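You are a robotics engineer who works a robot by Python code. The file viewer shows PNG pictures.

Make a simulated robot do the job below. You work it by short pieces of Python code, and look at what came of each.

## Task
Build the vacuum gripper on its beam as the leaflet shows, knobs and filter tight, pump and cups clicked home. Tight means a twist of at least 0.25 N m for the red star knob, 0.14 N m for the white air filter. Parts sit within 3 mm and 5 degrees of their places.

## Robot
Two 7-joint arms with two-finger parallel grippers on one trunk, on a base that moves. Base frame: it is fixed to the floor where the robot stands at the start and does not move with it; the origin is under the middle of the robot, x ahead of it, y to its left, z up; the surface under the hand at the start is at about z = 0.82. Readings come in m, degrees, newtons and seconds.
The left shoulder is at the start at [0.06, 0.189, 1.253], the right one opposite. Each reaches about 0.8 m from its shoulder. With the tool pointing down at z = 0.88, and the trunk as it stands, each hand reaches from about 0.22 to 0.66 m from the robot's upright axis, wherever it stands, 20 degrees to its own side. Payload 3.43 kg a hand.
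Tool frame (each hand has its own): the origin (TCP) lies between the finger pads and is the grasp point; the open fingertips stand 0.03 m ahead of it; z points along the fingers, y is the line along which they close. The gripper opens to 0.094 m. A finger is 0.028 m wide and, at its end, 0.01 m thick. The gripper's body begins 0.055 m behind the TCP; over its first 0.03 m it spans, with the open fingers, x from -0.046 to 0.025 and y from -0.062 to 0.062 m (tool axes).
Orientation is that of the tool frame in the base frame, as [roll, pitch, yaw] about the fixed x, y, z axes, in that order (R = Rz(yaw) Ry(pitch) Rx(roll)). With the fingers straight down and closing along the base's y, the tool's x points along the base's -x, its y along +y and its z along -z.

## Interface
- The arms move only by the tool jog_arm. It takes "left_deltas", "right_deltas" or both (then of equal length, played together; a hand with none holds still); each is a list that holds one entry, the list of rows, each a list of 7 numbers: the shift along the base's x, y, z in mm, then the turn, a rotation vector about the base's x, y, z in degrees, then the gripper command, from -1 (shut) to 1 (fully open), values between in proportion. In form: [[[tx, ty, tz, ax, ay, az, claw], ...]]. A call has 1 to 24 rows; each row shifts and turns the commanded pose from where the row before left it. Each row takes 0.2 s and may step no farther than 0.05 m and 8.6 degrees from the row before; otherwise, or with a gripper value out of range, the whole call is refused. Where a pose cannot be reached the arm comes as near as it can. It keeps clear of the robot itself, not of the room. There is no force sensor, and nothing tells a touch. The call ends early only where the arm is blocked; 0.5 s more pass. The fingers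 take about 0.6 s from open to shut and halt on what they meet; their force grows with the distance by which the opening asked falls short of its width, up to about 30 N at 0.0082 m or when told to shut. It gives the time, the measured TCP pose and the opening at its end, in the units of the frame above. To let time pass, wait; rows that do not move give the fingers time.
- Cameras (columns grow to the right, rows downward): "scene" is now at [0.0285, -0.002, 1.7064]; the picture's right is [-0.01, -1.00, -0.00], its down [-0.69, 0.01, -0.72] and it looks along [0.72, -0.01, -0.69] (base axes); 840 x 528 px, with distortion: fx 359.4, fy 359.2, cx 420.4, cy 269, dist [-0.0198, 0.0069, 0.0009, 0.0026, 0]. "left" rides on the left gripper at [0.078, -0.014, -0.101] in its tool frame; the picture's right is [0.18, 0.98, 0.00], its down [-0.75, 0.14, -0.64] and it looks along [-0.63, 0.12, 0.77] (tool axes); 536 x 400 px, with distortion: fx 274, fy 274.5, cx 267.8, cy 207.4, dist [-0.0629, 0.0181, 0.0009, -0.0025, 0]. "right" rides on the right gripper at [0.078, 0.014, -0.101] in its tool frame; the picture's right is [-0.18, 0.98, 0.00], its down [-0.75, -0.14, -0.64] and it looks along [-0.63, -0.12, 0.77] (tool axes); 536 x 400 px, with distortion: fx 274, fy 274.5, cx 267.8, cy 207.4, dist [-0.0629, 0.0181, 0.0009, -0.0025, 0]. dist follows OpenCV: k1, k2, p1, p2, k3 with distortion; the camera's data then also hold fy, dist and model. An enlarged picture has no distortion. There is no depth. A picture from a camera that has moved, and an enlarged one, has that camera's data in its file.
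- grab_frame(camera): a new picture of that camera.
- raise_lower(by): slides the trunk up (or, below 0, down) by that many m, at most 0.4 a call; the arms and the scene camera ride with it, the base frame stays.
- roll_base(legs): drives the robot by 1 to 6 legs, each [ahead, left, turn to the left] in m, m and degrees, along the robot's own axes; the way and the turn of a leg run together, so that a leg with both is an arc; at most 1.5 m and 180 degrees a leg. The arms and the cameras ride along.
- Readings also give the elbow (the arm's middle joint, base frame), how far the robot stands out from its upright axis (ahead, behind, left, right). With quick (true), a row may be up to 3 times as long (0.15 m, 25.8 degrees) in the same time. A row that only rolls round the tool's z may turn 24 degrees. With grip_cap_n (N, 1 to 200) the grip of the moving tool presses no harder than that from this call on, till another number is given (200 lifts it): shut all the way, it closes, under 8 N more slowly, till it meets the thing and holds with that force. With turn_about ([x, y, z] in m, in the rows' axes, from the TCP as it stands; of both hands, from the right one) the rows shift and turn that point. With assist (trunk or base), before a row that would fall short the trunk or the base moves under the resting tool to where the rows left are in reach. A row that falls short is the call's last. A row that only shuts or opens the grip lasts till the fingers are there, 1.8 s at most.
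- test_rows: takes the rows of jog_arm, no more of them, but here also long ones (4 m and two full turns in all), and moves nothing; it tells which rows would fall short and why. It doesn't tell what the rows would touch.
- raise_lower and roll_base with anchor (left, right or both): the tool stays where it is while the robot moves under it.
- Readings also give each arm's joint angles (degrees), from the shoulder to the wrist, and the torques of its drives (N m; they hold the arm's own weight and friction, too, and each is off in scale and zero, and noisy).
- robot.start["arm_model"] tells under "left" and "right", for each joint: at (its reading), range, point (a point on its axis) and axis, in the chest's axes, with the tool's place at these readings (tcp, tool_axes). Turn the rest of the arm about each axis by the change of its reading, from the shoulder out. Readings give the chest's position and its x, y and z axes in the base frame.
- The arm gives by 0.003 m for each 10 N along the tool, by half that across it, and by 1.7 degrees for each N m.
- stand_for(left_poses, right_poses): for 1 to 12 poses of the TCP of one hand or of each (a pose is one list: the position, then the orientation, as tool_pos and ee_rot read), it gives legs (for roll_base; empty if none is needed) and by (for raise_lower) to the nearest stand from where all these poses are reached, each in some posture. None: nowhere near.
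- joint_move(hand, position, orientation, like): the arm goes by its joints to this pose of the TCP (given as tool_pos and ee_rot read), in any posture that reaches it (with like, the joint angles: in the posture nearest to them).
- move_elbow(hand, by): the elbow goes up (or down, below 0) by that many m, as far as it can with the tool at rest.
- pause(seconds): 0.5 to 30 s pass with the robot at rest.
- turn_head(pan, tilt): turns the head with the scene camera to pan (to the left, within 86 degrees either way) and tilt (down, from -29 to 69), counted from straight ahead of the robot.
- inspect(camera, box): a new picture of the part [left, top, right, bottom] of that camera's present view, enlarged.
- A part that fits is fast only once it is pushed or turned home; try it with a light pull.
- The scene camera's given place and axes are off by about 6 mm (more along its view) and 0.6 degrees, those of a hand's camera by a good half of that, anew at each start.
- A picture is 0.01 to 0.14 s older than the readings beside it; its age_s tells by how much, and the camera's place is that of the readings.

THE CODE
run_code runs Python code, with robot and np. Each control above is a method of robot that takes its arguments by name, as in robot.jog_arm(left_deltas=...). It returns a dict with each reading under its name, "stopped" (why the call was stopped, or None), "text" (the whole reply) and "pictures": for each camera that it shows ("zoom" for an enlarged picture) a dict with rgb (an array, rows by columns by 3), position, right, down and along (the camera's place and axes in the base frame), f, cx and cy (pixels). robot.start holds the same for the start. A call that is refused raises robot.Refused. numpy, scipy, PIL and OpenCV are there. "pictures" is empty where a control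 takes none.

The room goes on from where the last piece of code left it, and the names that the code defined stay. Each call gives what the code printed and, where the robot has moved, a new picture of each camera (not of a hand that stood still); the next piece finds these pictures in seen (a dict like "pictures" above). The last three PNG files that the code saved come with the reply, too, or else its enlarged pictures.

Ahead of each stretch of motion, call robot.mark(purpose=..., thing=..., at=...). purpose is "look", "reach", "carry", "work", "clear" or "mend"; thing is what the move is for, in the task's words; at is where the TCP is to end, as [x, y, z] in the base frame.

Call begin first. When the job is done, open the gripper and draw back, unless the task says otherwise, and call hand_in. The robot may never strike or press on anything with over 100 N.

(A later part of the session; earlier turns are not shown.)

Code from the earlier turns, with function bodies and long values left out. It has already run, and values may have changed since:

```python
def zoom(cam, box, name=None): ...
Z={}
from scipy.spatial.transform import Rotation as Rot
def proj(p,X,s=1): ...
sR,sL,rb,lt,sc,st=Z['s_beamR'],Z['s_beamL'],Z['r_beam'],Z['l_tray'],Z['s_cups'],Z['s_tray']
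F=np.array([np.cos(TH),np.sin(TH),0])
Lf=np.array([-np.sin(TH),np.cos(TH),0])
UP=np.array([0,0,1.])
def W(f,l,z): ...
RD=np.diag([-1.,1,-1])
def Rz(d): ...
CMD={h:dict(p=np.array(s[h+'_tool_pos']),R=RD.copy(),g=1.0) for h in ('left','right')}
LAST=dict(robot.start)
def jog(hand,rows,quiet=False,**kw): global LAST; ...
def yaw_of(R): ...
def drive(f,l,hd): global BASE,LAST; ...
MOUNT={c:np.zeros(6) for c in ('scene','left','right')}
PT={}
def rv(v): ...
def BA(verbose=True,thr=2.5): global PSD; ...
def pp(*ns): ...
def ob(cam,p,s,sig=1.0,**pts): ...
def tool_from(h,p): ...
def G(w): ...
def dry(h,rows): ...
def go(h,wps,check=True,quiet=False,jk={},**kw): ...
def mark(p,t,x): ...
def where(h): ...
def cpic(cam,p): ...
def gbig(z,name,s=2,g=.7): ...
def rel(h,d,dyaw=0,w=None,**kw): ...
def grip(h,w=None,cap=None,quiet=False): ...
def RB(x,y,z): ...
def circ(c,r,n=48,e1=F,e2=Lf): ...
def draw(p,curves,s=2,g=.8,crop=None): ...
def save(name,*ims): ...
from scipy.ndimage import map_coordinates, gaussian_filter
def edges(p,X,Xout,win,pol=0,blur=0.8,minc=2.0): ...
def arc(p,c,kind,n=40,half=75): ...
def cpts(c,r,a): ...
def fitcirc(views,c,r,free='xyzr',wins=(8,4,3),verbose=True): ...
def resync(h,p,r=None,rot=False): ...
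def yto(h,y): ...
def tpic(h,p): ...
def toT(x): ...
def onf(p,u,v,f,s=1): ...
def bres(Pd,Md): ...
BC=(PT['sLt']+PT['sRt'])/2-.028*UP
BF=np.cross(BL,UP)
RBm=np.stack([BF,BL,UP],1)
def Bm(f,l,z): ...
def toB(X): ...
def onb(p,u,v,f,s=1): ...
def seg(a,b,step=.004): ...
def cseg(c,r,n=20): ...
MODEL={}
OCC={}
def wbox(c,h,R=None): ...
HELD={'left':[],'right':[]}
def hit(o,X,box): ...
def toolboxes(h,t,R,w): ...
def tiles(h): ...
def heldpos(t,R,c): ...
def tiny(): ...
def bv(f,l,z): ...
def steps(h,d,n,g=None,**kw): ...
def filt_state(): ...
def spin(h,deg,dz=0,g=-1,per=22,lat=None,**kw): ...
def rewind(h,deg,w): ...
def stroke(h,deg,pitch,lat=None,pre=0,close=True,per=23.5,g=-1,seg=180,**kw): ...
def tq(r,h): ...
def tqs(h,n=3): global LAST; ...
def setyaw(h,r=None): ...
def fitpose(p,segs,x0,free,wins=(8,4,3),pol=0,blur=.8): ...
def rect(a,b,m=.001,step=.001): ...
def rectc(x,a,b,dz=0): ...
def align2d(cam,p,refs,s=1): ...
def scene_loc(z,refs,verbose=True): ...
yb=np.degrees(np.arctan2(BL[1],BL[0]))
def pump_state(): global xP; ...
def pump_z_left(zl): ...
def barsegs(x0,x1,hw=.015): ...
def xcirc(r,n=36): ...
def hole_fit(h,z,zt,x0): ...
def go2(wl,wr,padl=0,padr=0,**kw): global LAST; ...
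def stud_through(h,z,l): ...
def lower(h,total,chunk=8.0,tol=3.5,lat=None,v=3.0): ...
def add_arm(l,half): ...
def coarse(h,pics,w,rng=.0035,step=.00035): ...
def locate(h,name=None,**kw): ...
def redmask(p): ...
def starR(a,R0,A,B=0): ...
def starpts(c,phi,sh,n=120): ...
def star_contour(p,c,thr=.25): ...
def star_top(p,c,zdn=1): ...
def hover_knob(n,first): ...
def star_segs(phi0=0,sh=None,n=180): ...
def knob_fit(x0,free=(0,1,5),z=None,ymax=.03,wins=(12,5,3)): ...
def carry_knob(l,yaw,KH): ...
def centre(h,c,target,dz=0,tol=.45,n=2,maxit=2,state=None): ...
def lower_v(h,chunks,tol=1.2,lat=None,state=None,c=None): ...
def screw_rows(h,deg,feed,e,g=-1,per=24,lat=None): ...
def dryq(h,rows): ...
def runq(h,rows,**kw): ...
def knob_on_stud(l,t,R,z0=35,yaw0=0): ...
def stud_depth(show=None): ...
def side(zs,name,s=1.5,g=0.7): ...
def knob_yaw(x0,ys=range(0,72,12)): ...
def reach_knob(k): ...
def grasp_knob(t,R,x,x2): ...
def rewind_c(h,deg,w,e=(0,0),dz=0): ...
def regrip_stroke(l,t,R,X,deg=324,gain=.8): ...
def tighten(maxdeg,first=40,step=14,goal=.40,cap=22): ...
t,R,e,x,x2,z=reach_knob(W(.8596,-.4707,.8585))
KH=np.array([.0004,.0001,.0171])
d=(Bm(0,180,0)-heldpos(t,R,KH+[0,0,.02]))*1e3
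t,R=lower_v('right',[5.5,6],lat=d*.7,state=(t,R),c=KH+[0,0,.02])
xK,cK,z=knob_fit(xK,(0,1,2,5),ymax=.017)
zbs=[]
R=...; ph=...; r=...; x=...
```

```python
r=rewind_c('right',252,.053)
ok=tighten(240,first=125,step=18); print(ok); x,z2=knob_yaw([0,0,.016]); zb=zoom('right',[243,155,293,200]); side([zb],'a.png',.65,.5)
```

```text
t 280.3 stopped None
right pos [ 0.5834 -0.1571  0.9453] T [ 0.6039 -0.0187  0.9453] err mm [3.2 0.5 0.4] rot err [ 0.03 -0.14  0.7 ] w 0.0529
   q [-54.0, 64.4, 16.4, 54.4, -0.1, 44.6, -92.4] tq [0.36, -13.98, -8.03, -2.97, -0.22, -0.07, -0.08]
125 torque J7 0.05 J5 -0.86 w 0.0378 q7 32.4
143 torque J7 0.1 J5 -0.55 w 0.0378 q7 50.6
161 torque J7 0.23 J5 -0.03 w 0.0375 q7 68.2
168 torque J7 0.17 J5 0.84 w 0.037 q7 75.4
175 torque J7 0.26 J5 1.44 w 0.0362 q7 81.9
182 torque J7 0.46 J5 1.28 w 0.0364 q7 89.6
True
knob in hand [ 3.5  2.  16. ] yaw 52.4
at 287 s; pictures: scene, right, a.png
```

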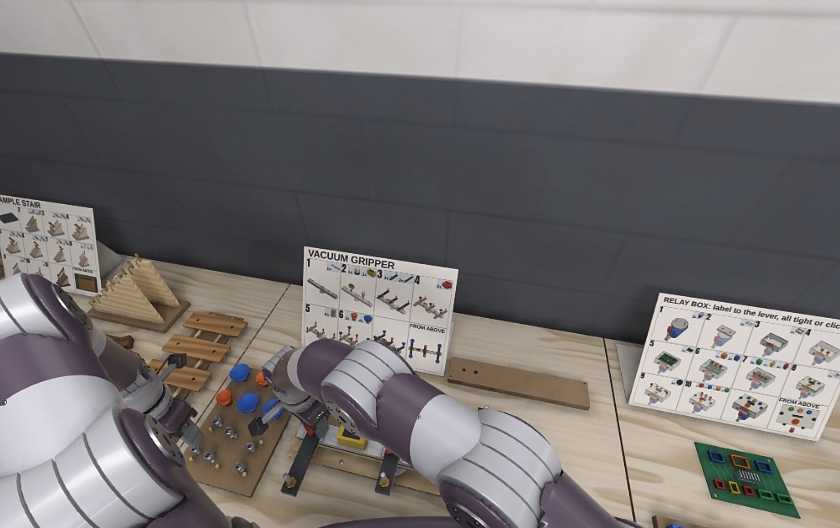

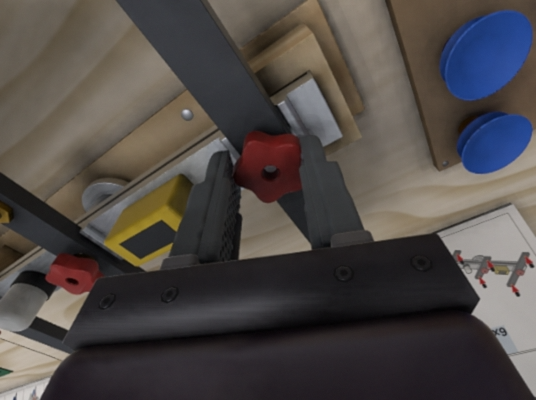

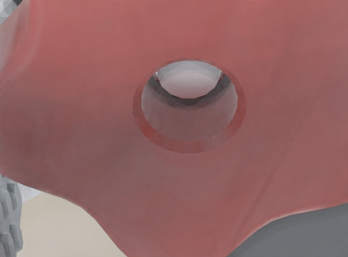

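```python
OCC['knob',180]=wbox(Bm(0,180,23),(20,20,11)); MODEL.pop(('stud',180)); HELD['right']=[]
park=RB(.33,-.43,1.10); mark('clear','red star knob',park)
r=jog('right',[[0,0,0,0,0,0,G(.056)]],quiet=True,grip_cap_n=200); p0=CMD['right']['p'].copy()
r=go('right',[(p0+UP*.07,0,None,.025),(RB(.42,-.10,1.07),0,None,.045),(park,0,.08,.045)])
mark('reach','spring',np.r_[PT['sp5'][:2],.875])
r=drive(0.22,-0.255,0)
S20=robot.grab_frame(camera='scene')['pictures']['scene']; L20,t,R=where('left')
```

```text
t 292.9 stopped None
right pos [ 0.5471 -0.8199  1.1006] T [ 0.721  -0.672   1.1006] err mm [2.4 1.1 0.6] rot err [-0.16  0.12  0.5 ] w 0.0799
   q [41.2, 14.0, 29.0, 100.0, -0.3, 37.0, -5.3] tq [0.35, -8.22, -7.05, -2.5, -0.11, 0.0, -0.12]
leg [-0.06748784341242792, 0.08706916555632427, -13.600000000000001]
base [  0.1586  -0.3011 -13.3   ] [ 0.2236 -0.2565  0.    ]
t 294.7 stopped None
left pos [0.5747 0.0751 1.011 ] T [0.542  0.2053 1.011 ] err mm [-1.6  1.3  1. ] rot err [-0.18  0.09  0.26] w 0.0321
   q [46.8, 29.2, 28.6, 98.0, 0.2, 24.4, 119.4] tq [0.21, -9.04, -6.66, -2.9, 0.07, -0.06, 0.07]
right pos [ 0.3829 -0.7919  1.1001] T [ 0.5548 -0.6826  1.1001] err mm [2.1 3.6 0.1] rot err [-0.14  0.01  0.7 ] w 0.0799
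   q [41.2, 14.0, 29.0, 100.0, -0.3, 36.9, -5.3] tq [0.58, -7.89, -7.29, -2.86, -0.09, 0.05, -0.17]
left cam-tool T [ 540.3  206.3 1010.8] minus cmd (T) [-3.6  2.   0.8] rot [-0.04  0.13  0.29] yaw 166.33
at 295 s; pictures: scene, right, left
```

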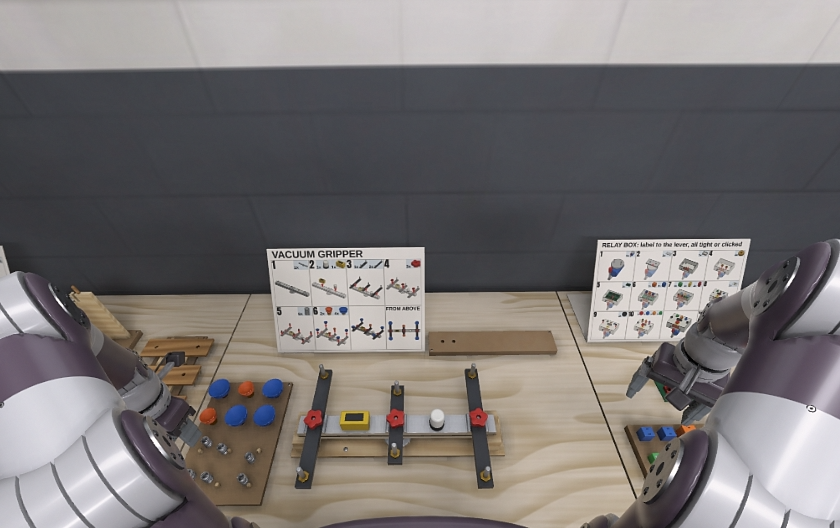

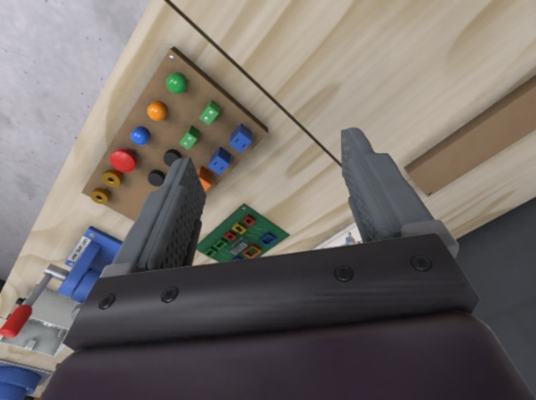

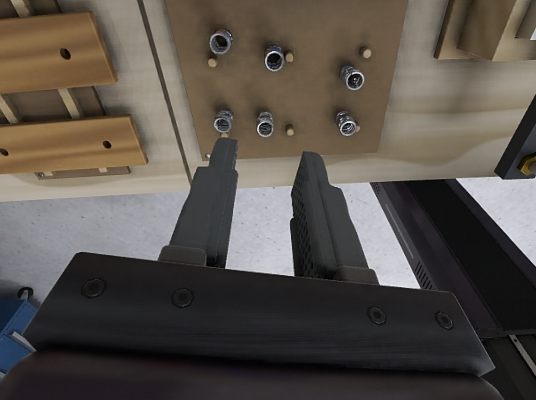

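```python
Z['s20a']=zoom('scene',[280,360,420,495]); Z['s20b']=zoom('scene',[380,360,520,495]); Z['l20']=zoom('left',[195,15,375,150])
cs=cpic('scene',Z['s20a']); cs2=cpic('scene',Z['s20b'])
PINS={'Lf':(112,180),'Ln':(-112,180),'Mf':(68,0),'Mn':(-68,0),'Rf':(112,-180),'Rn':(-112,-180)}
ims=[]
for n,(f_,l_) in PINS.items():
    c=Bm(f_,l_,61.5); u=proj(S20,c)[0]; z=zoom('scene',[u[0]-22,u[1]-10,u[0]+22,u[1]+22]); Z['s20'+n]=z; cp=cpic('scene',z)
    ims.append(draw(cp,[circ(c,.0035),circ(Bm(f_,l_,18),.005)],.7,.7,crop=(Bm(f_,l_,40),130)))
save('a.png',*ims)
cl=cpic('left',Z['l20']); save('b.png',draw(cl,[circ(PT['sp%d'%i],.008) for i in range(1,7)],2,.8))
```

```text
at 295 s; pictures: a.png, b.png
```

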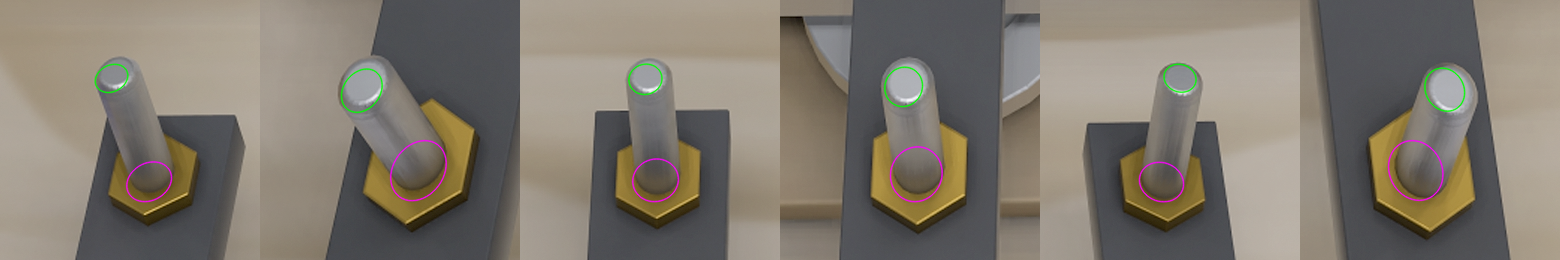

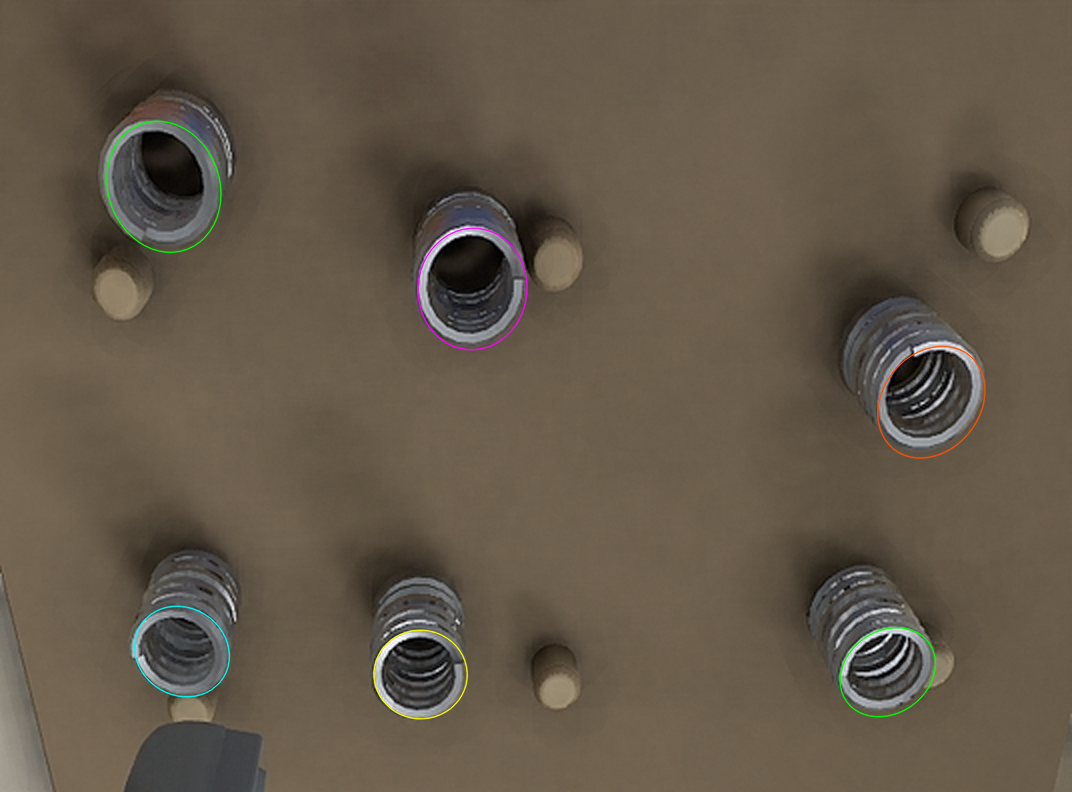

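```python
def hexsegs(Rc=.0115,step=.0007):
    V=[np.array([Rc*np.cos(a),Rc*np.sin(a),0]) for a in np.radians(np.arange(0,361,60))]
    return [seg(V[i]*.88+V[i+1]*.12,V[i]*.12+V[i+1]*.88,step) for i in range(6)]
def brass(p):
    im=p['rgb'].astype(float)+6; q=dict(p); q.pop(('_g',.8),None); b=(im[...,0]*.5+im[...,1]*.5-im[...,2])/(im.sum(2))*600+40
    q['rgb']=np.repeat(np.clip(b,0,255)[...,None],3,2); return q
# scene offset from the pump label and the rivet
zl=zoom('scene',[330,400,400,460]); cp=cpic('scene',zl); x,m,n=fitpose(cp,rect(.0199,.00885),np.r_[Bm(0,90,36.5),0,0,yb],[0,1],wins=(8,4,3)); dS_=Bm(0,90,36.5)-x[:3]; print('label',toB(x[:3]),m)
rv0=MODEL['riv',0][0].mean(0); c,_=fitcirc([(cp,'all',0)],rv0,.00483,'xy',verbose=False); print('rivet',toB(c)-toB(rv0))
PIN={}; ims=[]
for n,(f_,l_) in PINS.items():
    cp=cpic('scene',Z['s20'+n]); cp['position']=cp['position']+dS_
    best=None
    for df in (-1,0,1):
        for dl in (-1.5,0,1.5):
            c,r_=fitcirc([(cp,[(-100,100)],0)],Bm(f_+df,l_+dl,61.5),.0028,'xy',wins=(4,3),verbose=False)
    hs=hexsegs(); Rk=Rz(yb-90); d=(cp['position']-Bm(f_,l_,0))[:2]; d/=np.linalg.norm(d)
    far=[s_ for s_ in hs if ((s_[0].mean(0)@Rk.T)[:2]@d)/.00996<0.6]
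    far=[(X_[m_],D_[m_]) for X_,D_ in far for m_ in [np.abs(np.cross((X_@Rk.T)[:,:2],d))>.0062] if m_.any()]
    x,m,k=fitpose(brass(cp),far,np.r_[Bm(f_,l_,18),0,0,yb-90],[0,1],wins=(16,6,4)); PIN[n]=x[:3].copy(); print(n,toB(x[:3]),round(m,2),k)
    V=np.array([[.0115*np.cos(a),.0115*np.sin(a),0] for a in np.radians(np.arange(0,361,60))])@Rk.T+x[:3]
    ims.append(draw(cp,[V,circ(x[:3]+UP*.0435,.0028),circ(x[:3],.0048)],.7,.7,crop=(Bm(f_,l_,40),130)))
save('a.png',*ims)
```

```text
label [ 0.59 89.78 36.5 ] 0.5095823647208972
rivet [ 0.21 -0.68  0.  ]
Lf [112.36 179.32  18.  ] 0.33 46
Ln [-112.26  179.77   18.  ] 0.11 23
Mf [68.38  0.35 18.  ] 0.11 23
Traceback (most recent call last):
  File "code109", line 17, in <module>
    c,r_=fitcirc([(cp,[(-100,100)],0)],Bm(f_+df,l_+dl,61.5),.0028,'xy',wins=(4,3),verbose=False)
         ~~~~~~~^^^^^^^^^^^^^^^^^^^^^^^^^^^^^^^^^^^^^^^^^^^^^^^^^^^^^^^^^^^^^^^^^^^^^^^^^^^^^^^^
  File "code30", line 36, in fitcirc
    sol=least_squares(res,x[idx],x_scale=1e-3,loss='cauchy',f_scale=.6); x[idx]=sol.x
  File "code30", line 35, in res
    return np.concatenate([((proj(p,cpts(xx[:3],xx[3],a))-e)*nn).sum(1) for p,a,e,nn in E if len(a)])
           ~~~~~~~~~~~~~~^^^^^^^^^^^^^^^^^^^^^^^^^^^^^^^^^^^^^^^^^^^^^^^^^^^^^^^^^^^^^^^^^^^^^^^^^^^^
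ValueError: need at least one array to concatenate
at 295 s; pictures: 837_zoom.png
```

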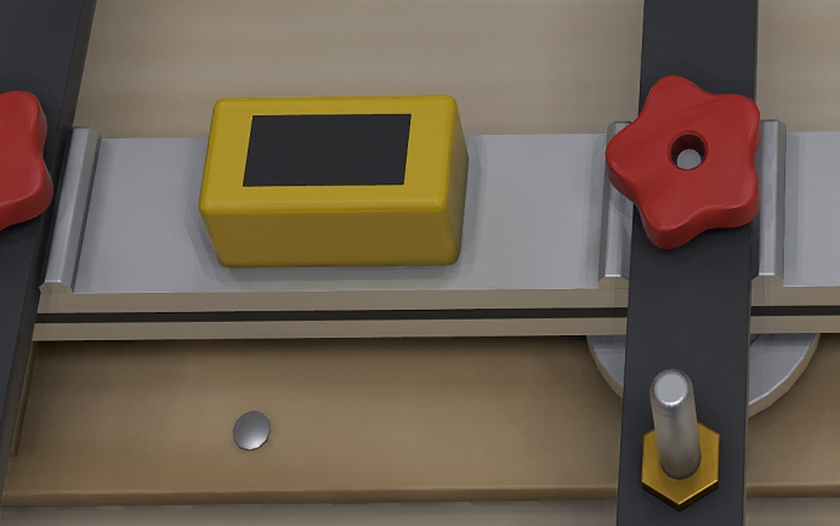

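```python
PIN={}; ims=[]; dS_=bv(-.4,.45,0)/1000
for n,(f_,l_) in PINS.items():
    cp=cpic('scene',Z['s20'+n]); cp['position']=cp['position']+dS_
    hs=hexsegs(); Rk=Rz(yb-90); d=(cp['position']-Bm(f_,l_,0))[:2]; d/=np.linalg.norm(d)
    far=[s_ for s_ in hs if ((s_[0].mean(0)@Rk.T)[:2]@d)/.00996<0.3]
    far=[(X_[m_],D_[m_]) for X_,D_ in far for m_ in [np.abs((X_@Rk.T)[:,:2]@np.array([d[1],-d[0]]))>.0062] if m_.any()]
    x,m,k=fitpose(brass(cp),far,np.r_[Bm(f_,l_,18),0,0,yb-90],[0,1],wins=(16,6,4)); PIN[n]=x[:3].copy(); print(n,toB(x[:3]),round(m,2),k)
    V=np.array([[.0115*np.cos(a),.0115*np.sin(a),0] for a in np.radians(np.arange(0,361,60))])@Rk.T+x[:3]
    ims.append(draw(cp,[V,circ(x[:3]+UP*.0435,.0028),circ(x[:3],.0048)],.7,.7,crop=(Bm(f_,l_,40),130)))
save('a.png',*ims)
```

```text
Lf [112.35 179.29  18.  ] 0.09 23
Ln [-112.08  180.     18.  ] 0.1 23
Mf [68.23  0.   18.  ] 0.1 10
Mn [-68.01  -0.04  18.  ] 0.09 9
Rf [ 111.56 -180.39   18.  ] 0.11 22
Rn [-113.42 -179.98   18.  ] 0.11 24
at 295 s; pictures: a.png
```

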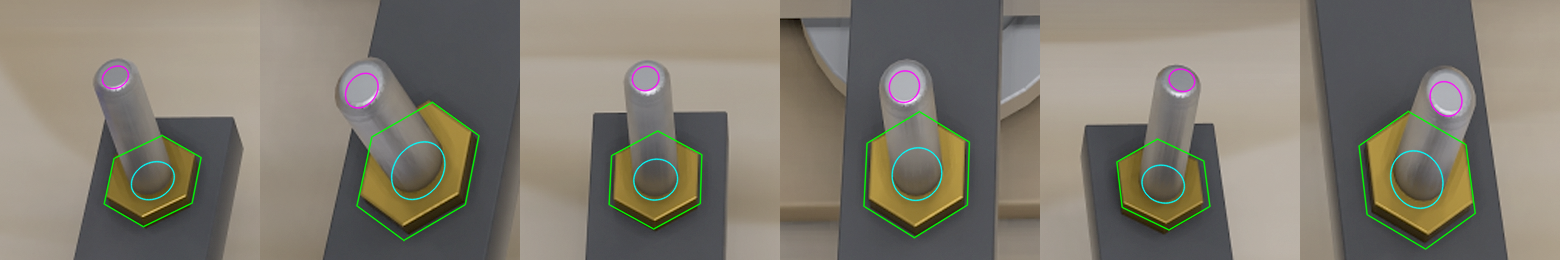

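```python
for n,(f_,l_) in PINS.items():
    cp=cpic('scene',Z['s20'+n]); cp['position']=cp['position']+dS_
    hs=hexsegs(.0104); Rk=Rz(yb-90); d=(cp['position']-Bm(f_,l_,0))[:2]; d/=np.linalg.norm(d)
    far=[s_ for s_ in hs if ((s_[0].mean(0)@Rk.T)[:2]@d)/.009<0.3]
    far=[(X_[m_],D_[m_]) for X_,D_ in far for m_ in [np.abs((X_@Rk.T)[:,:2]@np.array([d[1],-d[0]]))>.0052] if m_.any()]
    x,m,k=fitpose(brass(cp),far,np.r_[Bm(f_,l_,18),0,0,yb-90],[0,1],wins=(12,6,4)); PIN[n]=x[:3].copy(); print(n,toB(x[:3]),round(m,2),k)
ob('left',Z['l20'],2,sp1=(160,183),sp2=(472,285),sp3=(181,650),sp4=(420,673),sp5=(930,394),sp6=(887,670),pg1=(119,295),pg2=(556,268),pg5=(1001,234),pg4=(558,688))
ob('left',Z['l7_spr'],2,pg1=(257,241),pg2=(661,328),pg4=(657,687))
ob('scene',Z['s2_cups'],2,pg1=(597,796),pg2=(805,791),pg5=(1010,789))
ob('scene',sc,2,pg1=(617,520),pg2=(841,564),pg5=(1069,608),pg4=(774,777))
M0={k:v.copy() for k,v in MOUNT.items()}; PT0={k:v.copy() for k,v in PT.items()}
BA(False); pp('pg1','pg2','pg4','pg5',*['sp%d'%i for i in range(1,7)],'sMt'); print({k:toT(MOUNT[k][:3]-M0[k][:3]) for k in M0})
tiny()
```

```text
Lf [114.01 180.24  18.  ] 0.08 22
Ln [-110.99  180.95   18.  ] 0.11 20
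Mf [69.45  0.21 18.  ] 0.19 22
Mn [-66.78   0.2   18.  ] 0.12 20
Rf [ 112.47 -180.05   18.  ] 0.14 23
Rn [-111.78 -180.93   18.  ] 0.13 22
rms 0.58 n 247
pg1 T [565.5 252.3 841.4] +- [0.5 0.4 0.9]
pg2 T [565.2 184.1 841.8] +- [0.4 0.4 0.9]
pg4 T [495.9 184.2 840.3] +- [0.5 0.4 0.9]
pg5 T [565.8 116.3 841.1] +- [0.4 0.4 0.9]
sp1 T [582.  240.8 857.1] +- [0.5 0.4 0.9]
sp2 T [566.6 197.7 857.3] +- [0.5 0.4 0.8]
sp3 T [514.3 249.1 857.7] +- [0.5 0.4 0.8]
sp4 T [507.7 208.9 857.5] +- [0.5 0.4 0.8]
sp5 T [547.9 128.6 857.7] +- [0.4 0.4 0.9]
sp6 T [504.  129.3 858.4] +- [0.5 0.4 0.9]
sMt T [ 600.2 -200.7  921. ] +- [0.3 0.3 0.7]
{'scene': array([ 0.12, -0.08,  0.01]), 'left': array([ 0.04, -0.02,  0.07]), 'right': array([ 0.01, -0.01,  0.04])}
at 295 s; pictures: t.png
```

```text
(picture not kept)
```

```python
resync('left',L20,rot=True); PSI=90+np.degrees(np.arctan2(BF@Lf,BF@F))
def spring_fit(c0,free='xy',wins=(14,6,3),box=(225,95,315,215)):
    z=zoom('left',box); tp=tpic('left',z); best=None
    # the top coil: a bright ring between 6.3 and 8.1 mm
    g=gaussian_filter(z['rgb'].astype(float).mean(2),1.0); a=np.linspace(0,2*np.pi,60,endpoint=False); u=np.stack([np.cos(a),np.sin(a),0*a],1)
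    def sm(c,r_):
        uv=proj(tp,c+r_*u); return map_coordinates(g,[uv[:,1],uv[:,0]],order=1,mode='nearest')
    def score(c): return np.mean(np.tanh((sm(c,.0072)-np.maximum(sm(c,.0058),sm(c,.0087)))/15))+.3*np.mean(np.tanh((sm(c,.0072)-(sm(c,.0058)+sm(c,.0087))/2)/15))
    c=np.array(c0,float)
    for rg,st_ in ((.005,.0005),(.0006,.0001)):
        gr=np.arange(-rg,rg+1e-9,st_); c=max((c+np.array([i,j,0]) for i in gr for j in gr),key=score)
    return c,score(c),z
def reach_spring(n,first=False):
    k=PT[n].copy(); k[2]=.8575; p0=CMD['left']['p'].copy(); dy=yto('left',PSI)
    mark('reach','spring',np.r_[k[:2],.8755])
    if first: wps=[(np.r_[k[:2],.93],dy,.032),(np.r_[k[:2],.897],dy,.032,.02)]
    else:
        zt=1.0; d=k-p0; d[2]=0; u=d/np.linalg.norm(d); a=np.r_[p0[:2],zt]; e=np.r_[k[:2],zt]
        wps=[(a,dy,.032,.025)]; s_=(W(0,.05,0)-p0)@Lf/(u@Lf)
        if s_>.01: wps.append((a+u*min(s_,np.linalg.norm(d)),dy,.032,.045))
        wps+=[(np.r_[k[:2],.925],dy,.032,.04),(np.r_[k[:2],.897],dy,.032,.02)]
    r=go('left',wps); p,t,R=where('left'); e=R.T@(k-t)+[0,0,-.001]
    c,sc_,z=spring_fit(e); print('expected',toT(e),'found',toT(c),round(sc_,2)); return t,R,c,z
t,R,c,z=reach_spring('sp5',True); tp=tpic('left',z); save('a.png',draw(tp,[circ(c,.0081),circ(c,.0063)],1.5))
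```

```text
t 298.5 stopped None
left pos [ 0.5648 -0.0027  0.8972] T [0.5503 0.1273 0.8972] err mm [ 2.  -1.8  0.2] rot err [ 0.    0.   -0.06] w 0.0321
   q [36.5, 41.3, 38.0, 95.1, 0.2, 5.6, 53.5] tq [0.58, -8.64, -5.65, -1.5, 0.13, 0.02, 0.01]
left cam-tool T [548.5 129.6 896.7] minus cmd (T) [ 0.6  1.1 -0.3] rot [0.04 0.13 0.23] yaw 90.19
expected [ 1.06  0.52 38.25] found [ 0.26  0.52 38.25] 0.98
at 299 s; pictures: scene, left, a.png
```

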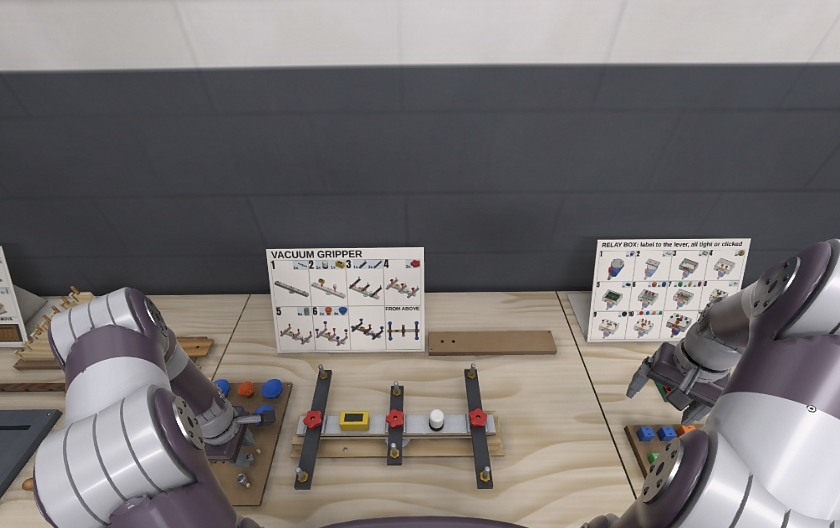

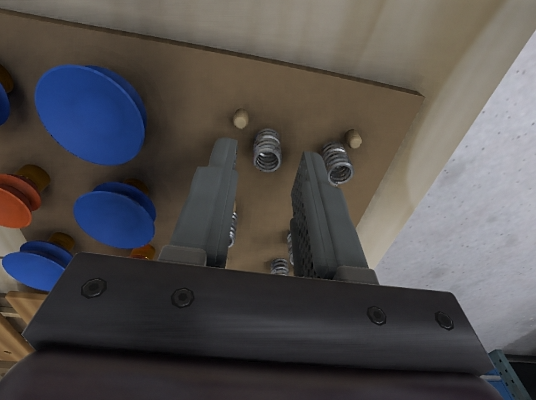

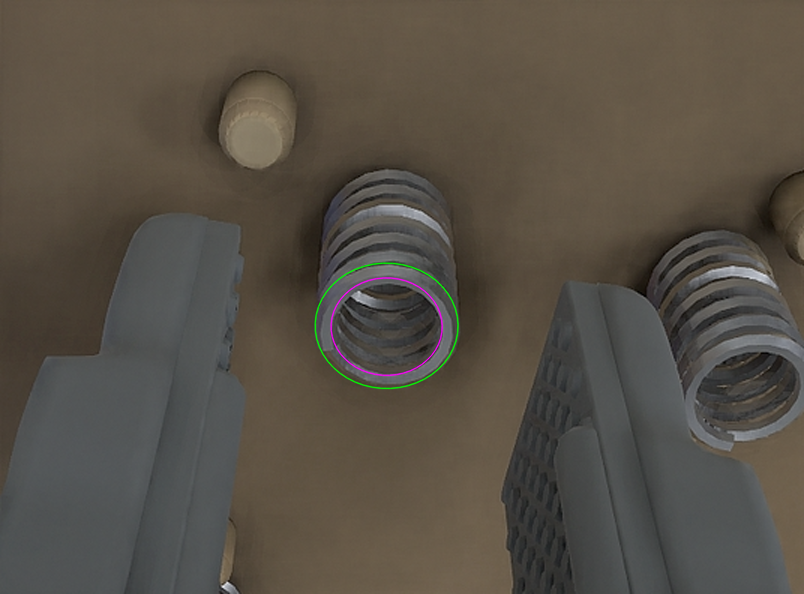

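```python
for n,(f_,l_) in PINS.items(): PIN[n]=Bm(f_*1.003+.4,l_,18)
for l in (-180,0,180): OCC['arm',l]=wbox(Bm(0,l,6.5),((112 if l else 68)+15.5,14.6,6.3))
def grasp_spring(t,R,c):
    CMD['left']['p']=t.copy(); CMD['left']['R']=Rz(yaw_of(R))@RD
    g=t+R@np.array([c[0],c[1],c[2]-.018]); mark('reach','spring',g)
    go('left',[(g,0,None)],vmax=.01,smooth=2,quiet=True)
    r=grip('left',cap=12,quiet=True); c,sc_,z=spring_fit([0,0,.018]); print('w',r['left_width'],'in hand',toT(c),round(sc_,2)); return c,z
def carry(thing,pin,zhov,zend,off=(0,0)):
    p0=CMD['left']['p'].copy(); hov=PIN[pin].copy(); hov[2]=BC[2]+zhov/1000; hov-=CMD['left']['R']@np.array([off[0],off[1],0])
    mark('carry',thing,np.r_[hov[:2],BC[2]+zend/1000]); zt=max(1.015,hov[2]+.012)
    d=hov-p0; d[2]=0; u=d/np.linalg.norm(d); s_=(W(0,.055,0)-p0)@Lf/(u@Lf); a=p0+u*min(s_,np.linalg.norm(d)); a[2]=zt
    return go('left',[(p0+UP*.045,0,None,.022),(a,0,None,.04),(np.r_[hov[:2],zt],0,None,.045),(hov,0,None,.012)])
cS,z=grasp_spring(t,R,c); HELD['left']=[((0,0,31),(9.5,9.5,15))]
r=carry('spring','Rf',61.5+5+44.5,18+45,cS[:2])
t,R=locate('left'); cS,sc_,z=spring_fit(cS); print('in hand',toT(cS),round(sc_,2),'spring bottom B',toB(heldpos(t,R,cS+[0,0,.0265])))
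zp=zoom('left',[200,55,340,195]); cp=cpic('left',zp)
def hexv(c,Rc=.0104): return np.array([[Rc*np.cos(a),Rc*np.sin(a),0] for a in np.radians(np.arange(0,361,60))])@Rz(yb-90).T+c
save('a.png',draw(cp,[hexv(PIN['Rf']),circ(PIN['Rf'],.004),circ(heldpos(t,R,cS+[0,0,.0265]),.0081),rectc(np.r_[Bm(0,-180,14),0,0,yb-90],.128,.015)],2,.7))
```

```text
w 0.0161 in hand [-0.8 -0.1 18. ] 0.68
t 305.9 stopped None
left pos [ 0.6069 -0.5368  1.0023] T [ 0.7141 -0.3828  1.0023] err mm [ 1.2 -1.5 -1.5] rot err [ 0.09  0.39 -0.59] w 0.016
   q [-36.1, 60.0, 11.4, 57.3, 0.3, 51.5, 125.7] tq [0.36, -12.49, -8.35, -5.17, 0.11, -0.06, 0.03]
locate left tool B [ 112.48 -181.57  109.04] sn [-2.2  -0.79 -1.96] [-0.01  0.03  0.01] sd [0.37 0.34 0.48] n 75 inl 0.76 cmd B [ 112.64 -180.8   111.  ] yaw 89.82 tilt [-0.4   0.07]
in hand [-1.1 -0.  18. ] 0.45 spring bottom B [ 112.18 -180.41   64.54]
at 306 s; pictures: scene, left, a.png
```

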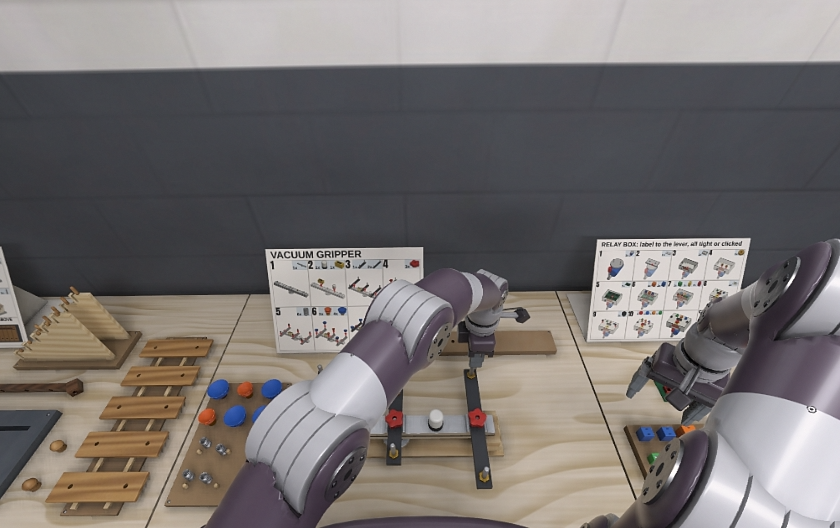

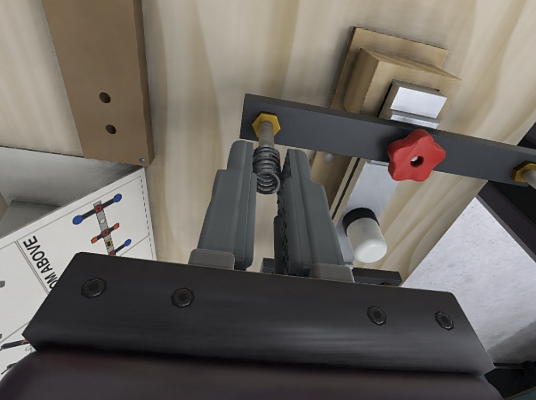

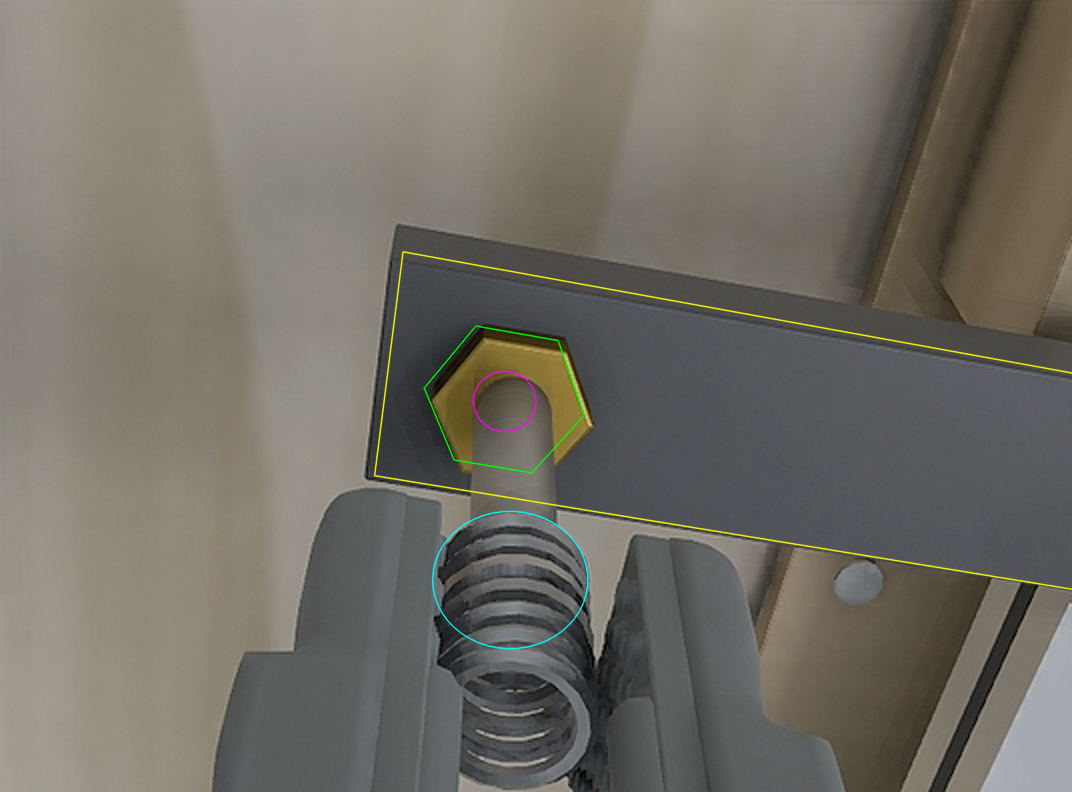

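```python
def pin_fit(pin,t,R,z=None,free=(0,1),zc=None,name=None,Rc=.0104,pinedges=True):
    """nut centre (top face) in the tool frame"""
    z=z or zoom('left',[215,70,315,175]); tp=tpic('left',z); Rp=R.T@RBm; rvec=Rot.from_matrix(Rp).as_rotvec(degrees=True)
    c=R.T@(PIN[pin]-t)
    if zc is not None: c[2]=zc
    o=tp['position']; d=Rp.T@(o-c); d2=d[:2]/np.linalg.norm(d[:2]); side_=np.array([d2[1],-d2[0]])
    hs=[]
    for X_,D_ in hexsegs(Rc,.0005):
        m_=(X_[:,:2]@d2>0)|(np.abs(X_[:,:2]@side_)>.0062 if pinedges else np.abs(X_[:,:2]@side_)>.0092)
        if m_.any(): hs.append((X_[m_],D_[m_]))
    # coarse: brass inside the hexagon, none outside, bright inside
    im=z['rgb'].astype(float)+6; b=gaussian_filter((im[...,0]+im[...,1])/2-im[...,2],1.)
    X=np.concatenate([h_[0] for h_ in hs]); Xi=X*(1-.0007/.009); Xo=X*(1+.0007/.009)
    def sc(c):
        a=proj(tp,Xi@Rp.T+c); e=proj(tp,Xo@Rp.T+c); return np.mean(np.tanh((map_coordinates(b,[a[:,1],a[:,0]],order=1,mode='nearest')-map_coordinates(b,[e[:,1],e[:,0]],order=1,mode='nearest'))/12))
    gr=np.arange(-.004,.0041,.0004); c=max((c+np.array([i,j,0]) for i in gr for j in gr),key=sc)
    q=dict(tp); q.pop(('_g',.8),None); q['rgb']=np.repeat(np.clip(b*2+40,0,255)[...,None],3,2)
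    x,m,n=fitpose(q,hs,np.r_[c,rvec],list(free),wins=(5,3))
    up=Rp[:,2]
    if name:
        V=np.array([[Rc*np.cos(a),Rc*np.sin(a),0] for a in np.radians(np.arange(0,361,60))])@Rp.T+x[:3]
        save(name,draw(tp,[V,circ(x[:3],.005),circ(x[:3]+up*.02,.005)],1.3,.7))
    print('nut in tool',toT(x[:3]),'med',round(m,2),n,'score',round(sc(x[:3]),2)); return x[:3],up,z
nut,up,zz=pin_fit('Rf',t,R,name='a.png'); nut2,_,_=pin_fit('Rf',t,R,z=zz,free=(0,1,2))
print('pin top in tool',toT(nut+up*.0435),'spring',toT(cS))
```

```text
nut in tool [-2.78  0.5  91.04] med 0.2 70 score 1.0
nut in tool [-2.16  0.39 89.42] med 0.17 70 score 1.0
pin top in tool [-2.83  0.8  47.54] spring [-1.1 -0.  18. ]
at 306 s; pictures: a.png
```

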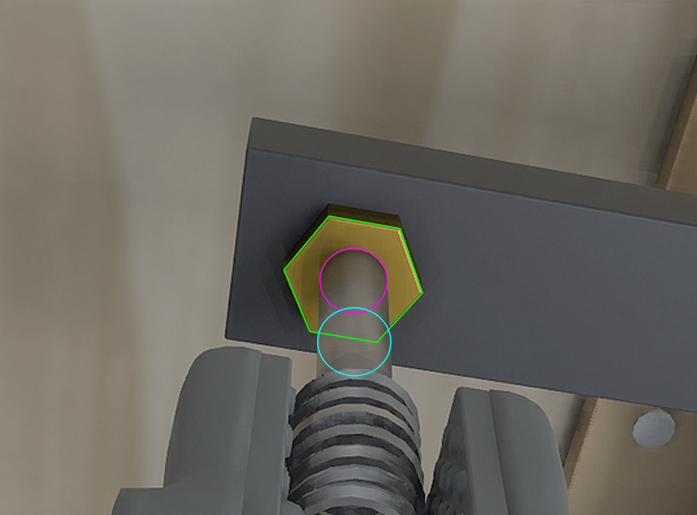

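```python
d=R@np.array([-1.3,.7,0]); d[2]=0
r=jog('left',[list(d)+[0,0,0,-1]]+[[0,0,-4,0,0,0,-1]]*3,quiet=True)
p,t,R=where('left'); t=t-UP*.002; c2,sc_,z=spring_fit(cS); print('spring in hand',toT(c2),round(sc_,2))
nut,up,zz=pin_fit('Rf',t,R,zc=.078,name='a.png')
```

```text
left cam-tool T [ 711.2 -379.4  993.5] minus cmd (T) [-0.6  0.9  1.7] rot [ 0.29  0.36 -0.43] yaw 89.76
spring in hand [-1.2 -0.1 18. ] 0.47
nut in tool [-0.57 -0.92 78.  ] med 0.19 70 score 1.0
at 307 s; pictures: scene, left, a.png
```

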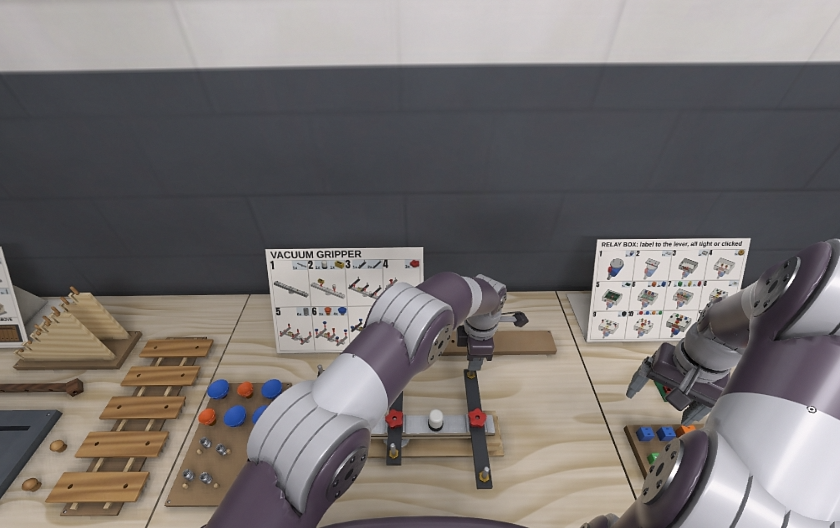

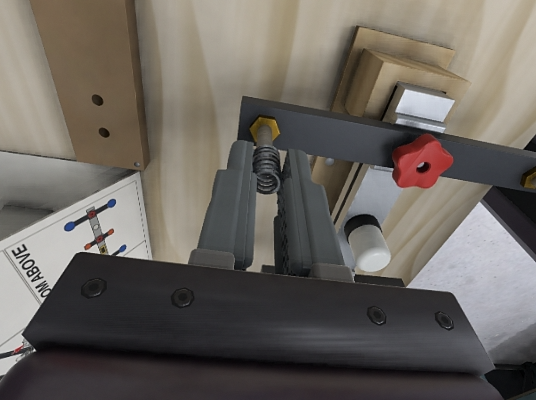

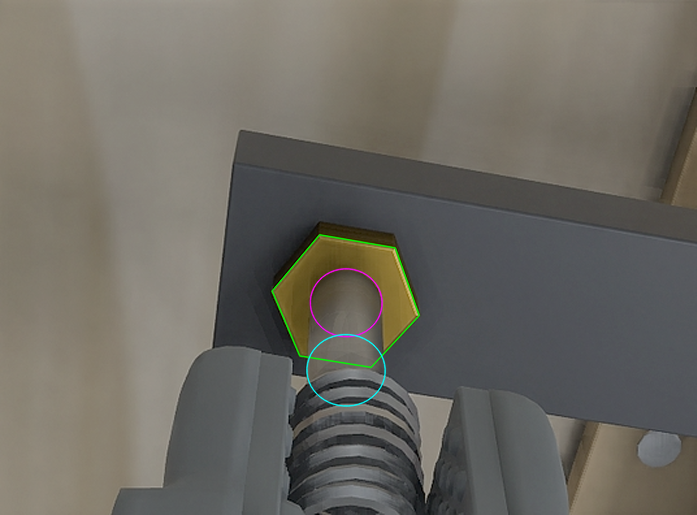

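```python
print(LAST['left_tool_pos'],CMD['left']['p'],LAST['left_joint torques'])
r=lower('left',32,16,lat=R@np.array([0,-.4,0]),v=5)
t,R=locate('left'); c2,sc_,z=spring_fit(cS); print('spring in hand',toT(c2),round(sc_,2),'bottom B',toB(heldpos(t,R,cS+[0,0,.0265])))
zp=zoom('left',[215,95,315,205]); gbig(zp,'a.png',1.3,.7)
```

```text
[0.6046, -0.5347, 0.9912] [ 0.6053 -0.5339  0.9918] [0.53, -12.3, -8.61, -5.47, 0.11, -0.07, 0.02]
down 16 lag 0.6 tq [0.44, -12.67, -8.03, -4.91, 0.1, -0.1, 0.05]
down 32 lag 1.0 tq [0.29, -12.77, -8.27, -4.93, 0.09, -0.14, 0.03]
locate left tool B [ 112.13 -181.11   66.84] sn [-1.47 -0.79 -1.79] [-0.    0.01  0.03] sd [0.29 0.25 0.36] n 92 inl 0.9 cmd B [ 112.34 -179.5    67.  ] yaw 89.78 tilt [-0.36  0.1 ]
spring in hand [-0.4 -0.5 18. ] 0.34 bottom B [ 111.86 -179.93   22.35]
at 310 s; pictures: scene, left, a.png
```

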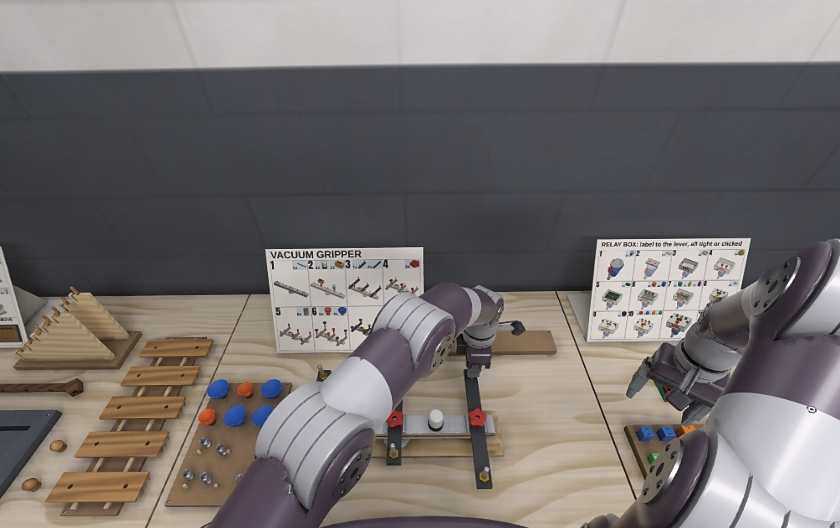

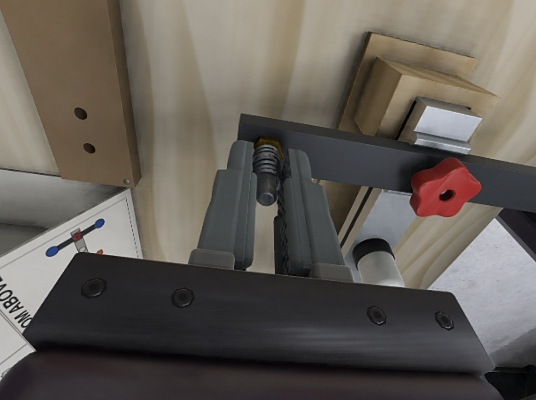

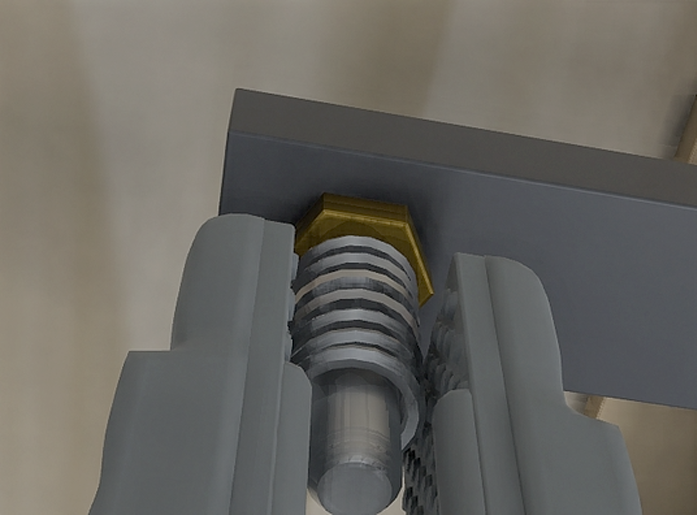

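```python
def release_spring(dz):
    r=jog('left',[[0,0,-dz,0,0,0,-1],[0,0,0,0,0,0,-1],[0,0,0,0,0,0,G(.032)]],quiet=True) if dz else jog('left',[[0,0,0,0,0,0,G(.032)]],quiet=True)
    HELD['left']=[]; return zoom('left',[215,95,315,205])
zp=release_spring(3.2); t,R=locate('left'); mark('clear','spring',t+UP*.045)
cp=cpic('left',zp); im0=draw(cp,[circ(PIN['Rf']+UP*.0265,.0081),circ(PIN['Rf']+UP*.0435,.004)],1.2,.7)
t,R,c,z=reach_spring('sp6'); save('a.png',im0,draw(tpic('left',z),[circ(c,.0081)],1.2))
```

```text
locate left tool B [ 112.57 -180.11   63.16] sn [-0.39 -2.23 -1.47] [ 0.   -0.    0.03] sd [0.29 0.27 0.41] n 82 inl 0.89 cmd B [ 112.34 -179.5    63.8 ] yaw 89.81 tilt [-0.41  0.1 ]
t 315.1 stopped None
left pos [0.5208 0.0092 0.8971] T [0.5047 0.1288 0.8971] err mm [ 0.5 -0.7  0.1] rot err [ 0.05  0.19 -0.36] w 0.0319
   q [41.6, 32.4, 50.5, 94.2, -3.1, 3.1, 51.3] tq [0.34, -8.11, -5.27, -1.0, 0.08, -0.06, 0.04]
left cam-tool T [505.5 131.  897.5] minus cmd (T) [1.5 1.6 0.5] rot [ 0.15  0.34 -0.24] yaw 89.71
expected [ 1.7   1.22 38.99] found [ 0.3   0.12 38.99] 1.04
at 315 s; pictures: scene, left, a.png
```

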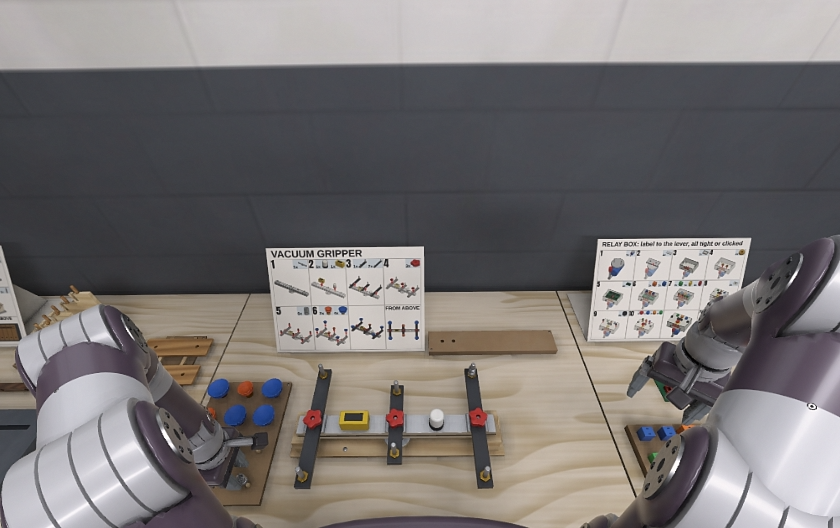

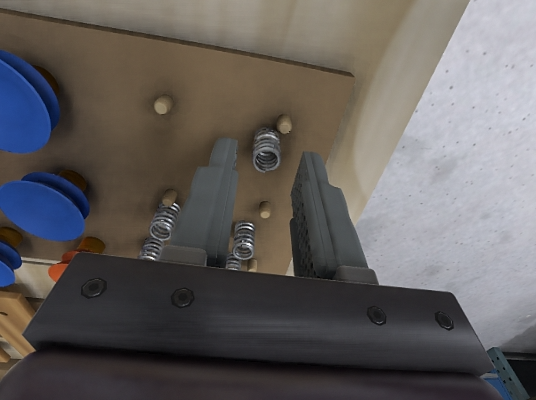

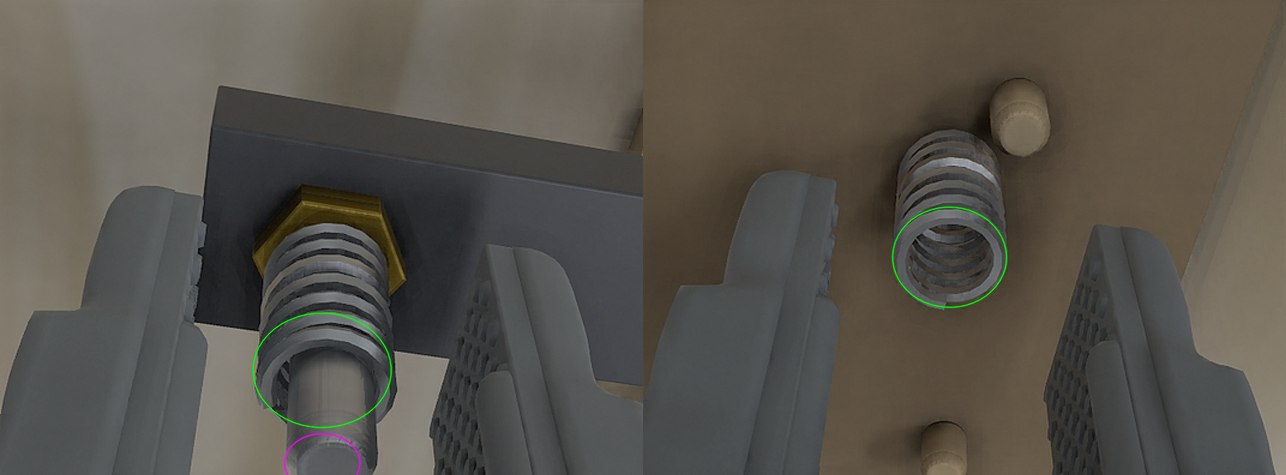

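```python
ZN=19.0
def tool_now(h,dz=-.0015):
    p=robot.grab_frame(camera=h)['pictures'][h]; t,R=tool_from(h,p); t2=np.array(LAST[h+'_tool_pos'])
    t=(t*2+t2)/3+UP*dz; return t,R
def look_pin(pin,name=None,pinedges=True):
    t,R=tool_now('left'); zc=t[2]-(BC[2]+ZN/1000)
    nut,up,zz=pin_fit(pin,t,R,zc=zc,name=name,pinedges=pinedges); nut2,_,_=pin_fit(pin,t,R,z=zz,zc=zc,free=(0,1,2),pinedges=pinedges)
    k=.35 if abs(nut2[2]-nut[2])<.004 else 0
    return t,R,nut*(1-k)+nut2*k,up
def spring_hover(t,R,c,pin):
    cS,z=grasp_spring(t,R,c); HELD['left']=[((0,0,31),(9.5,9.5,15))]
    r=carry('spring',pin,61.5+5+44.5,63.5,cS[:2]); cS2,sc_,z=spring_fit(cS); print('in hand',toT(cS2),round(sc_,2))
    t,R,nut,up=look_pin(pin,'a.png'); top=nut+up*.0425; err=top-(cS+cS2)/2; print('pin top minus spring',toT(err)); return t,R,nut,err,cS2
t,R,nut,err,cS=spring_hover(t,R,c,'Rn')
```

```text
w 0.0156 in hand [-0.4 -0.8 18. ] 0.6
t 322.3 stopped None
left pos [ 0.3845 -0.4852  1.0045] T [ 0.4858 -0.3837  1.0045] err mm [-2.  -2.3  0.7] rot err [ 0.05  0.19 -0.21] w 0.0156
   q [-57.2, 23.6, 40.4, 89.1, 0.4, 27.0, 146.6] tq [0.67, -8.71, -6.96, -3.49, 0.08, -0.04, 0.06]
in hand [-0.7 -0.1 18. ] 0.34
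nut in tool [-2.57 -2.8  91.78] med 0.13 70 score 1.0
nut in tool [-2.16 -2.86 90.72] med 0.14 70 score 1.0
pin top minus spring [-1.97 -2.1  30.91]
at 322 s; pictures: scene, left, a.png
```

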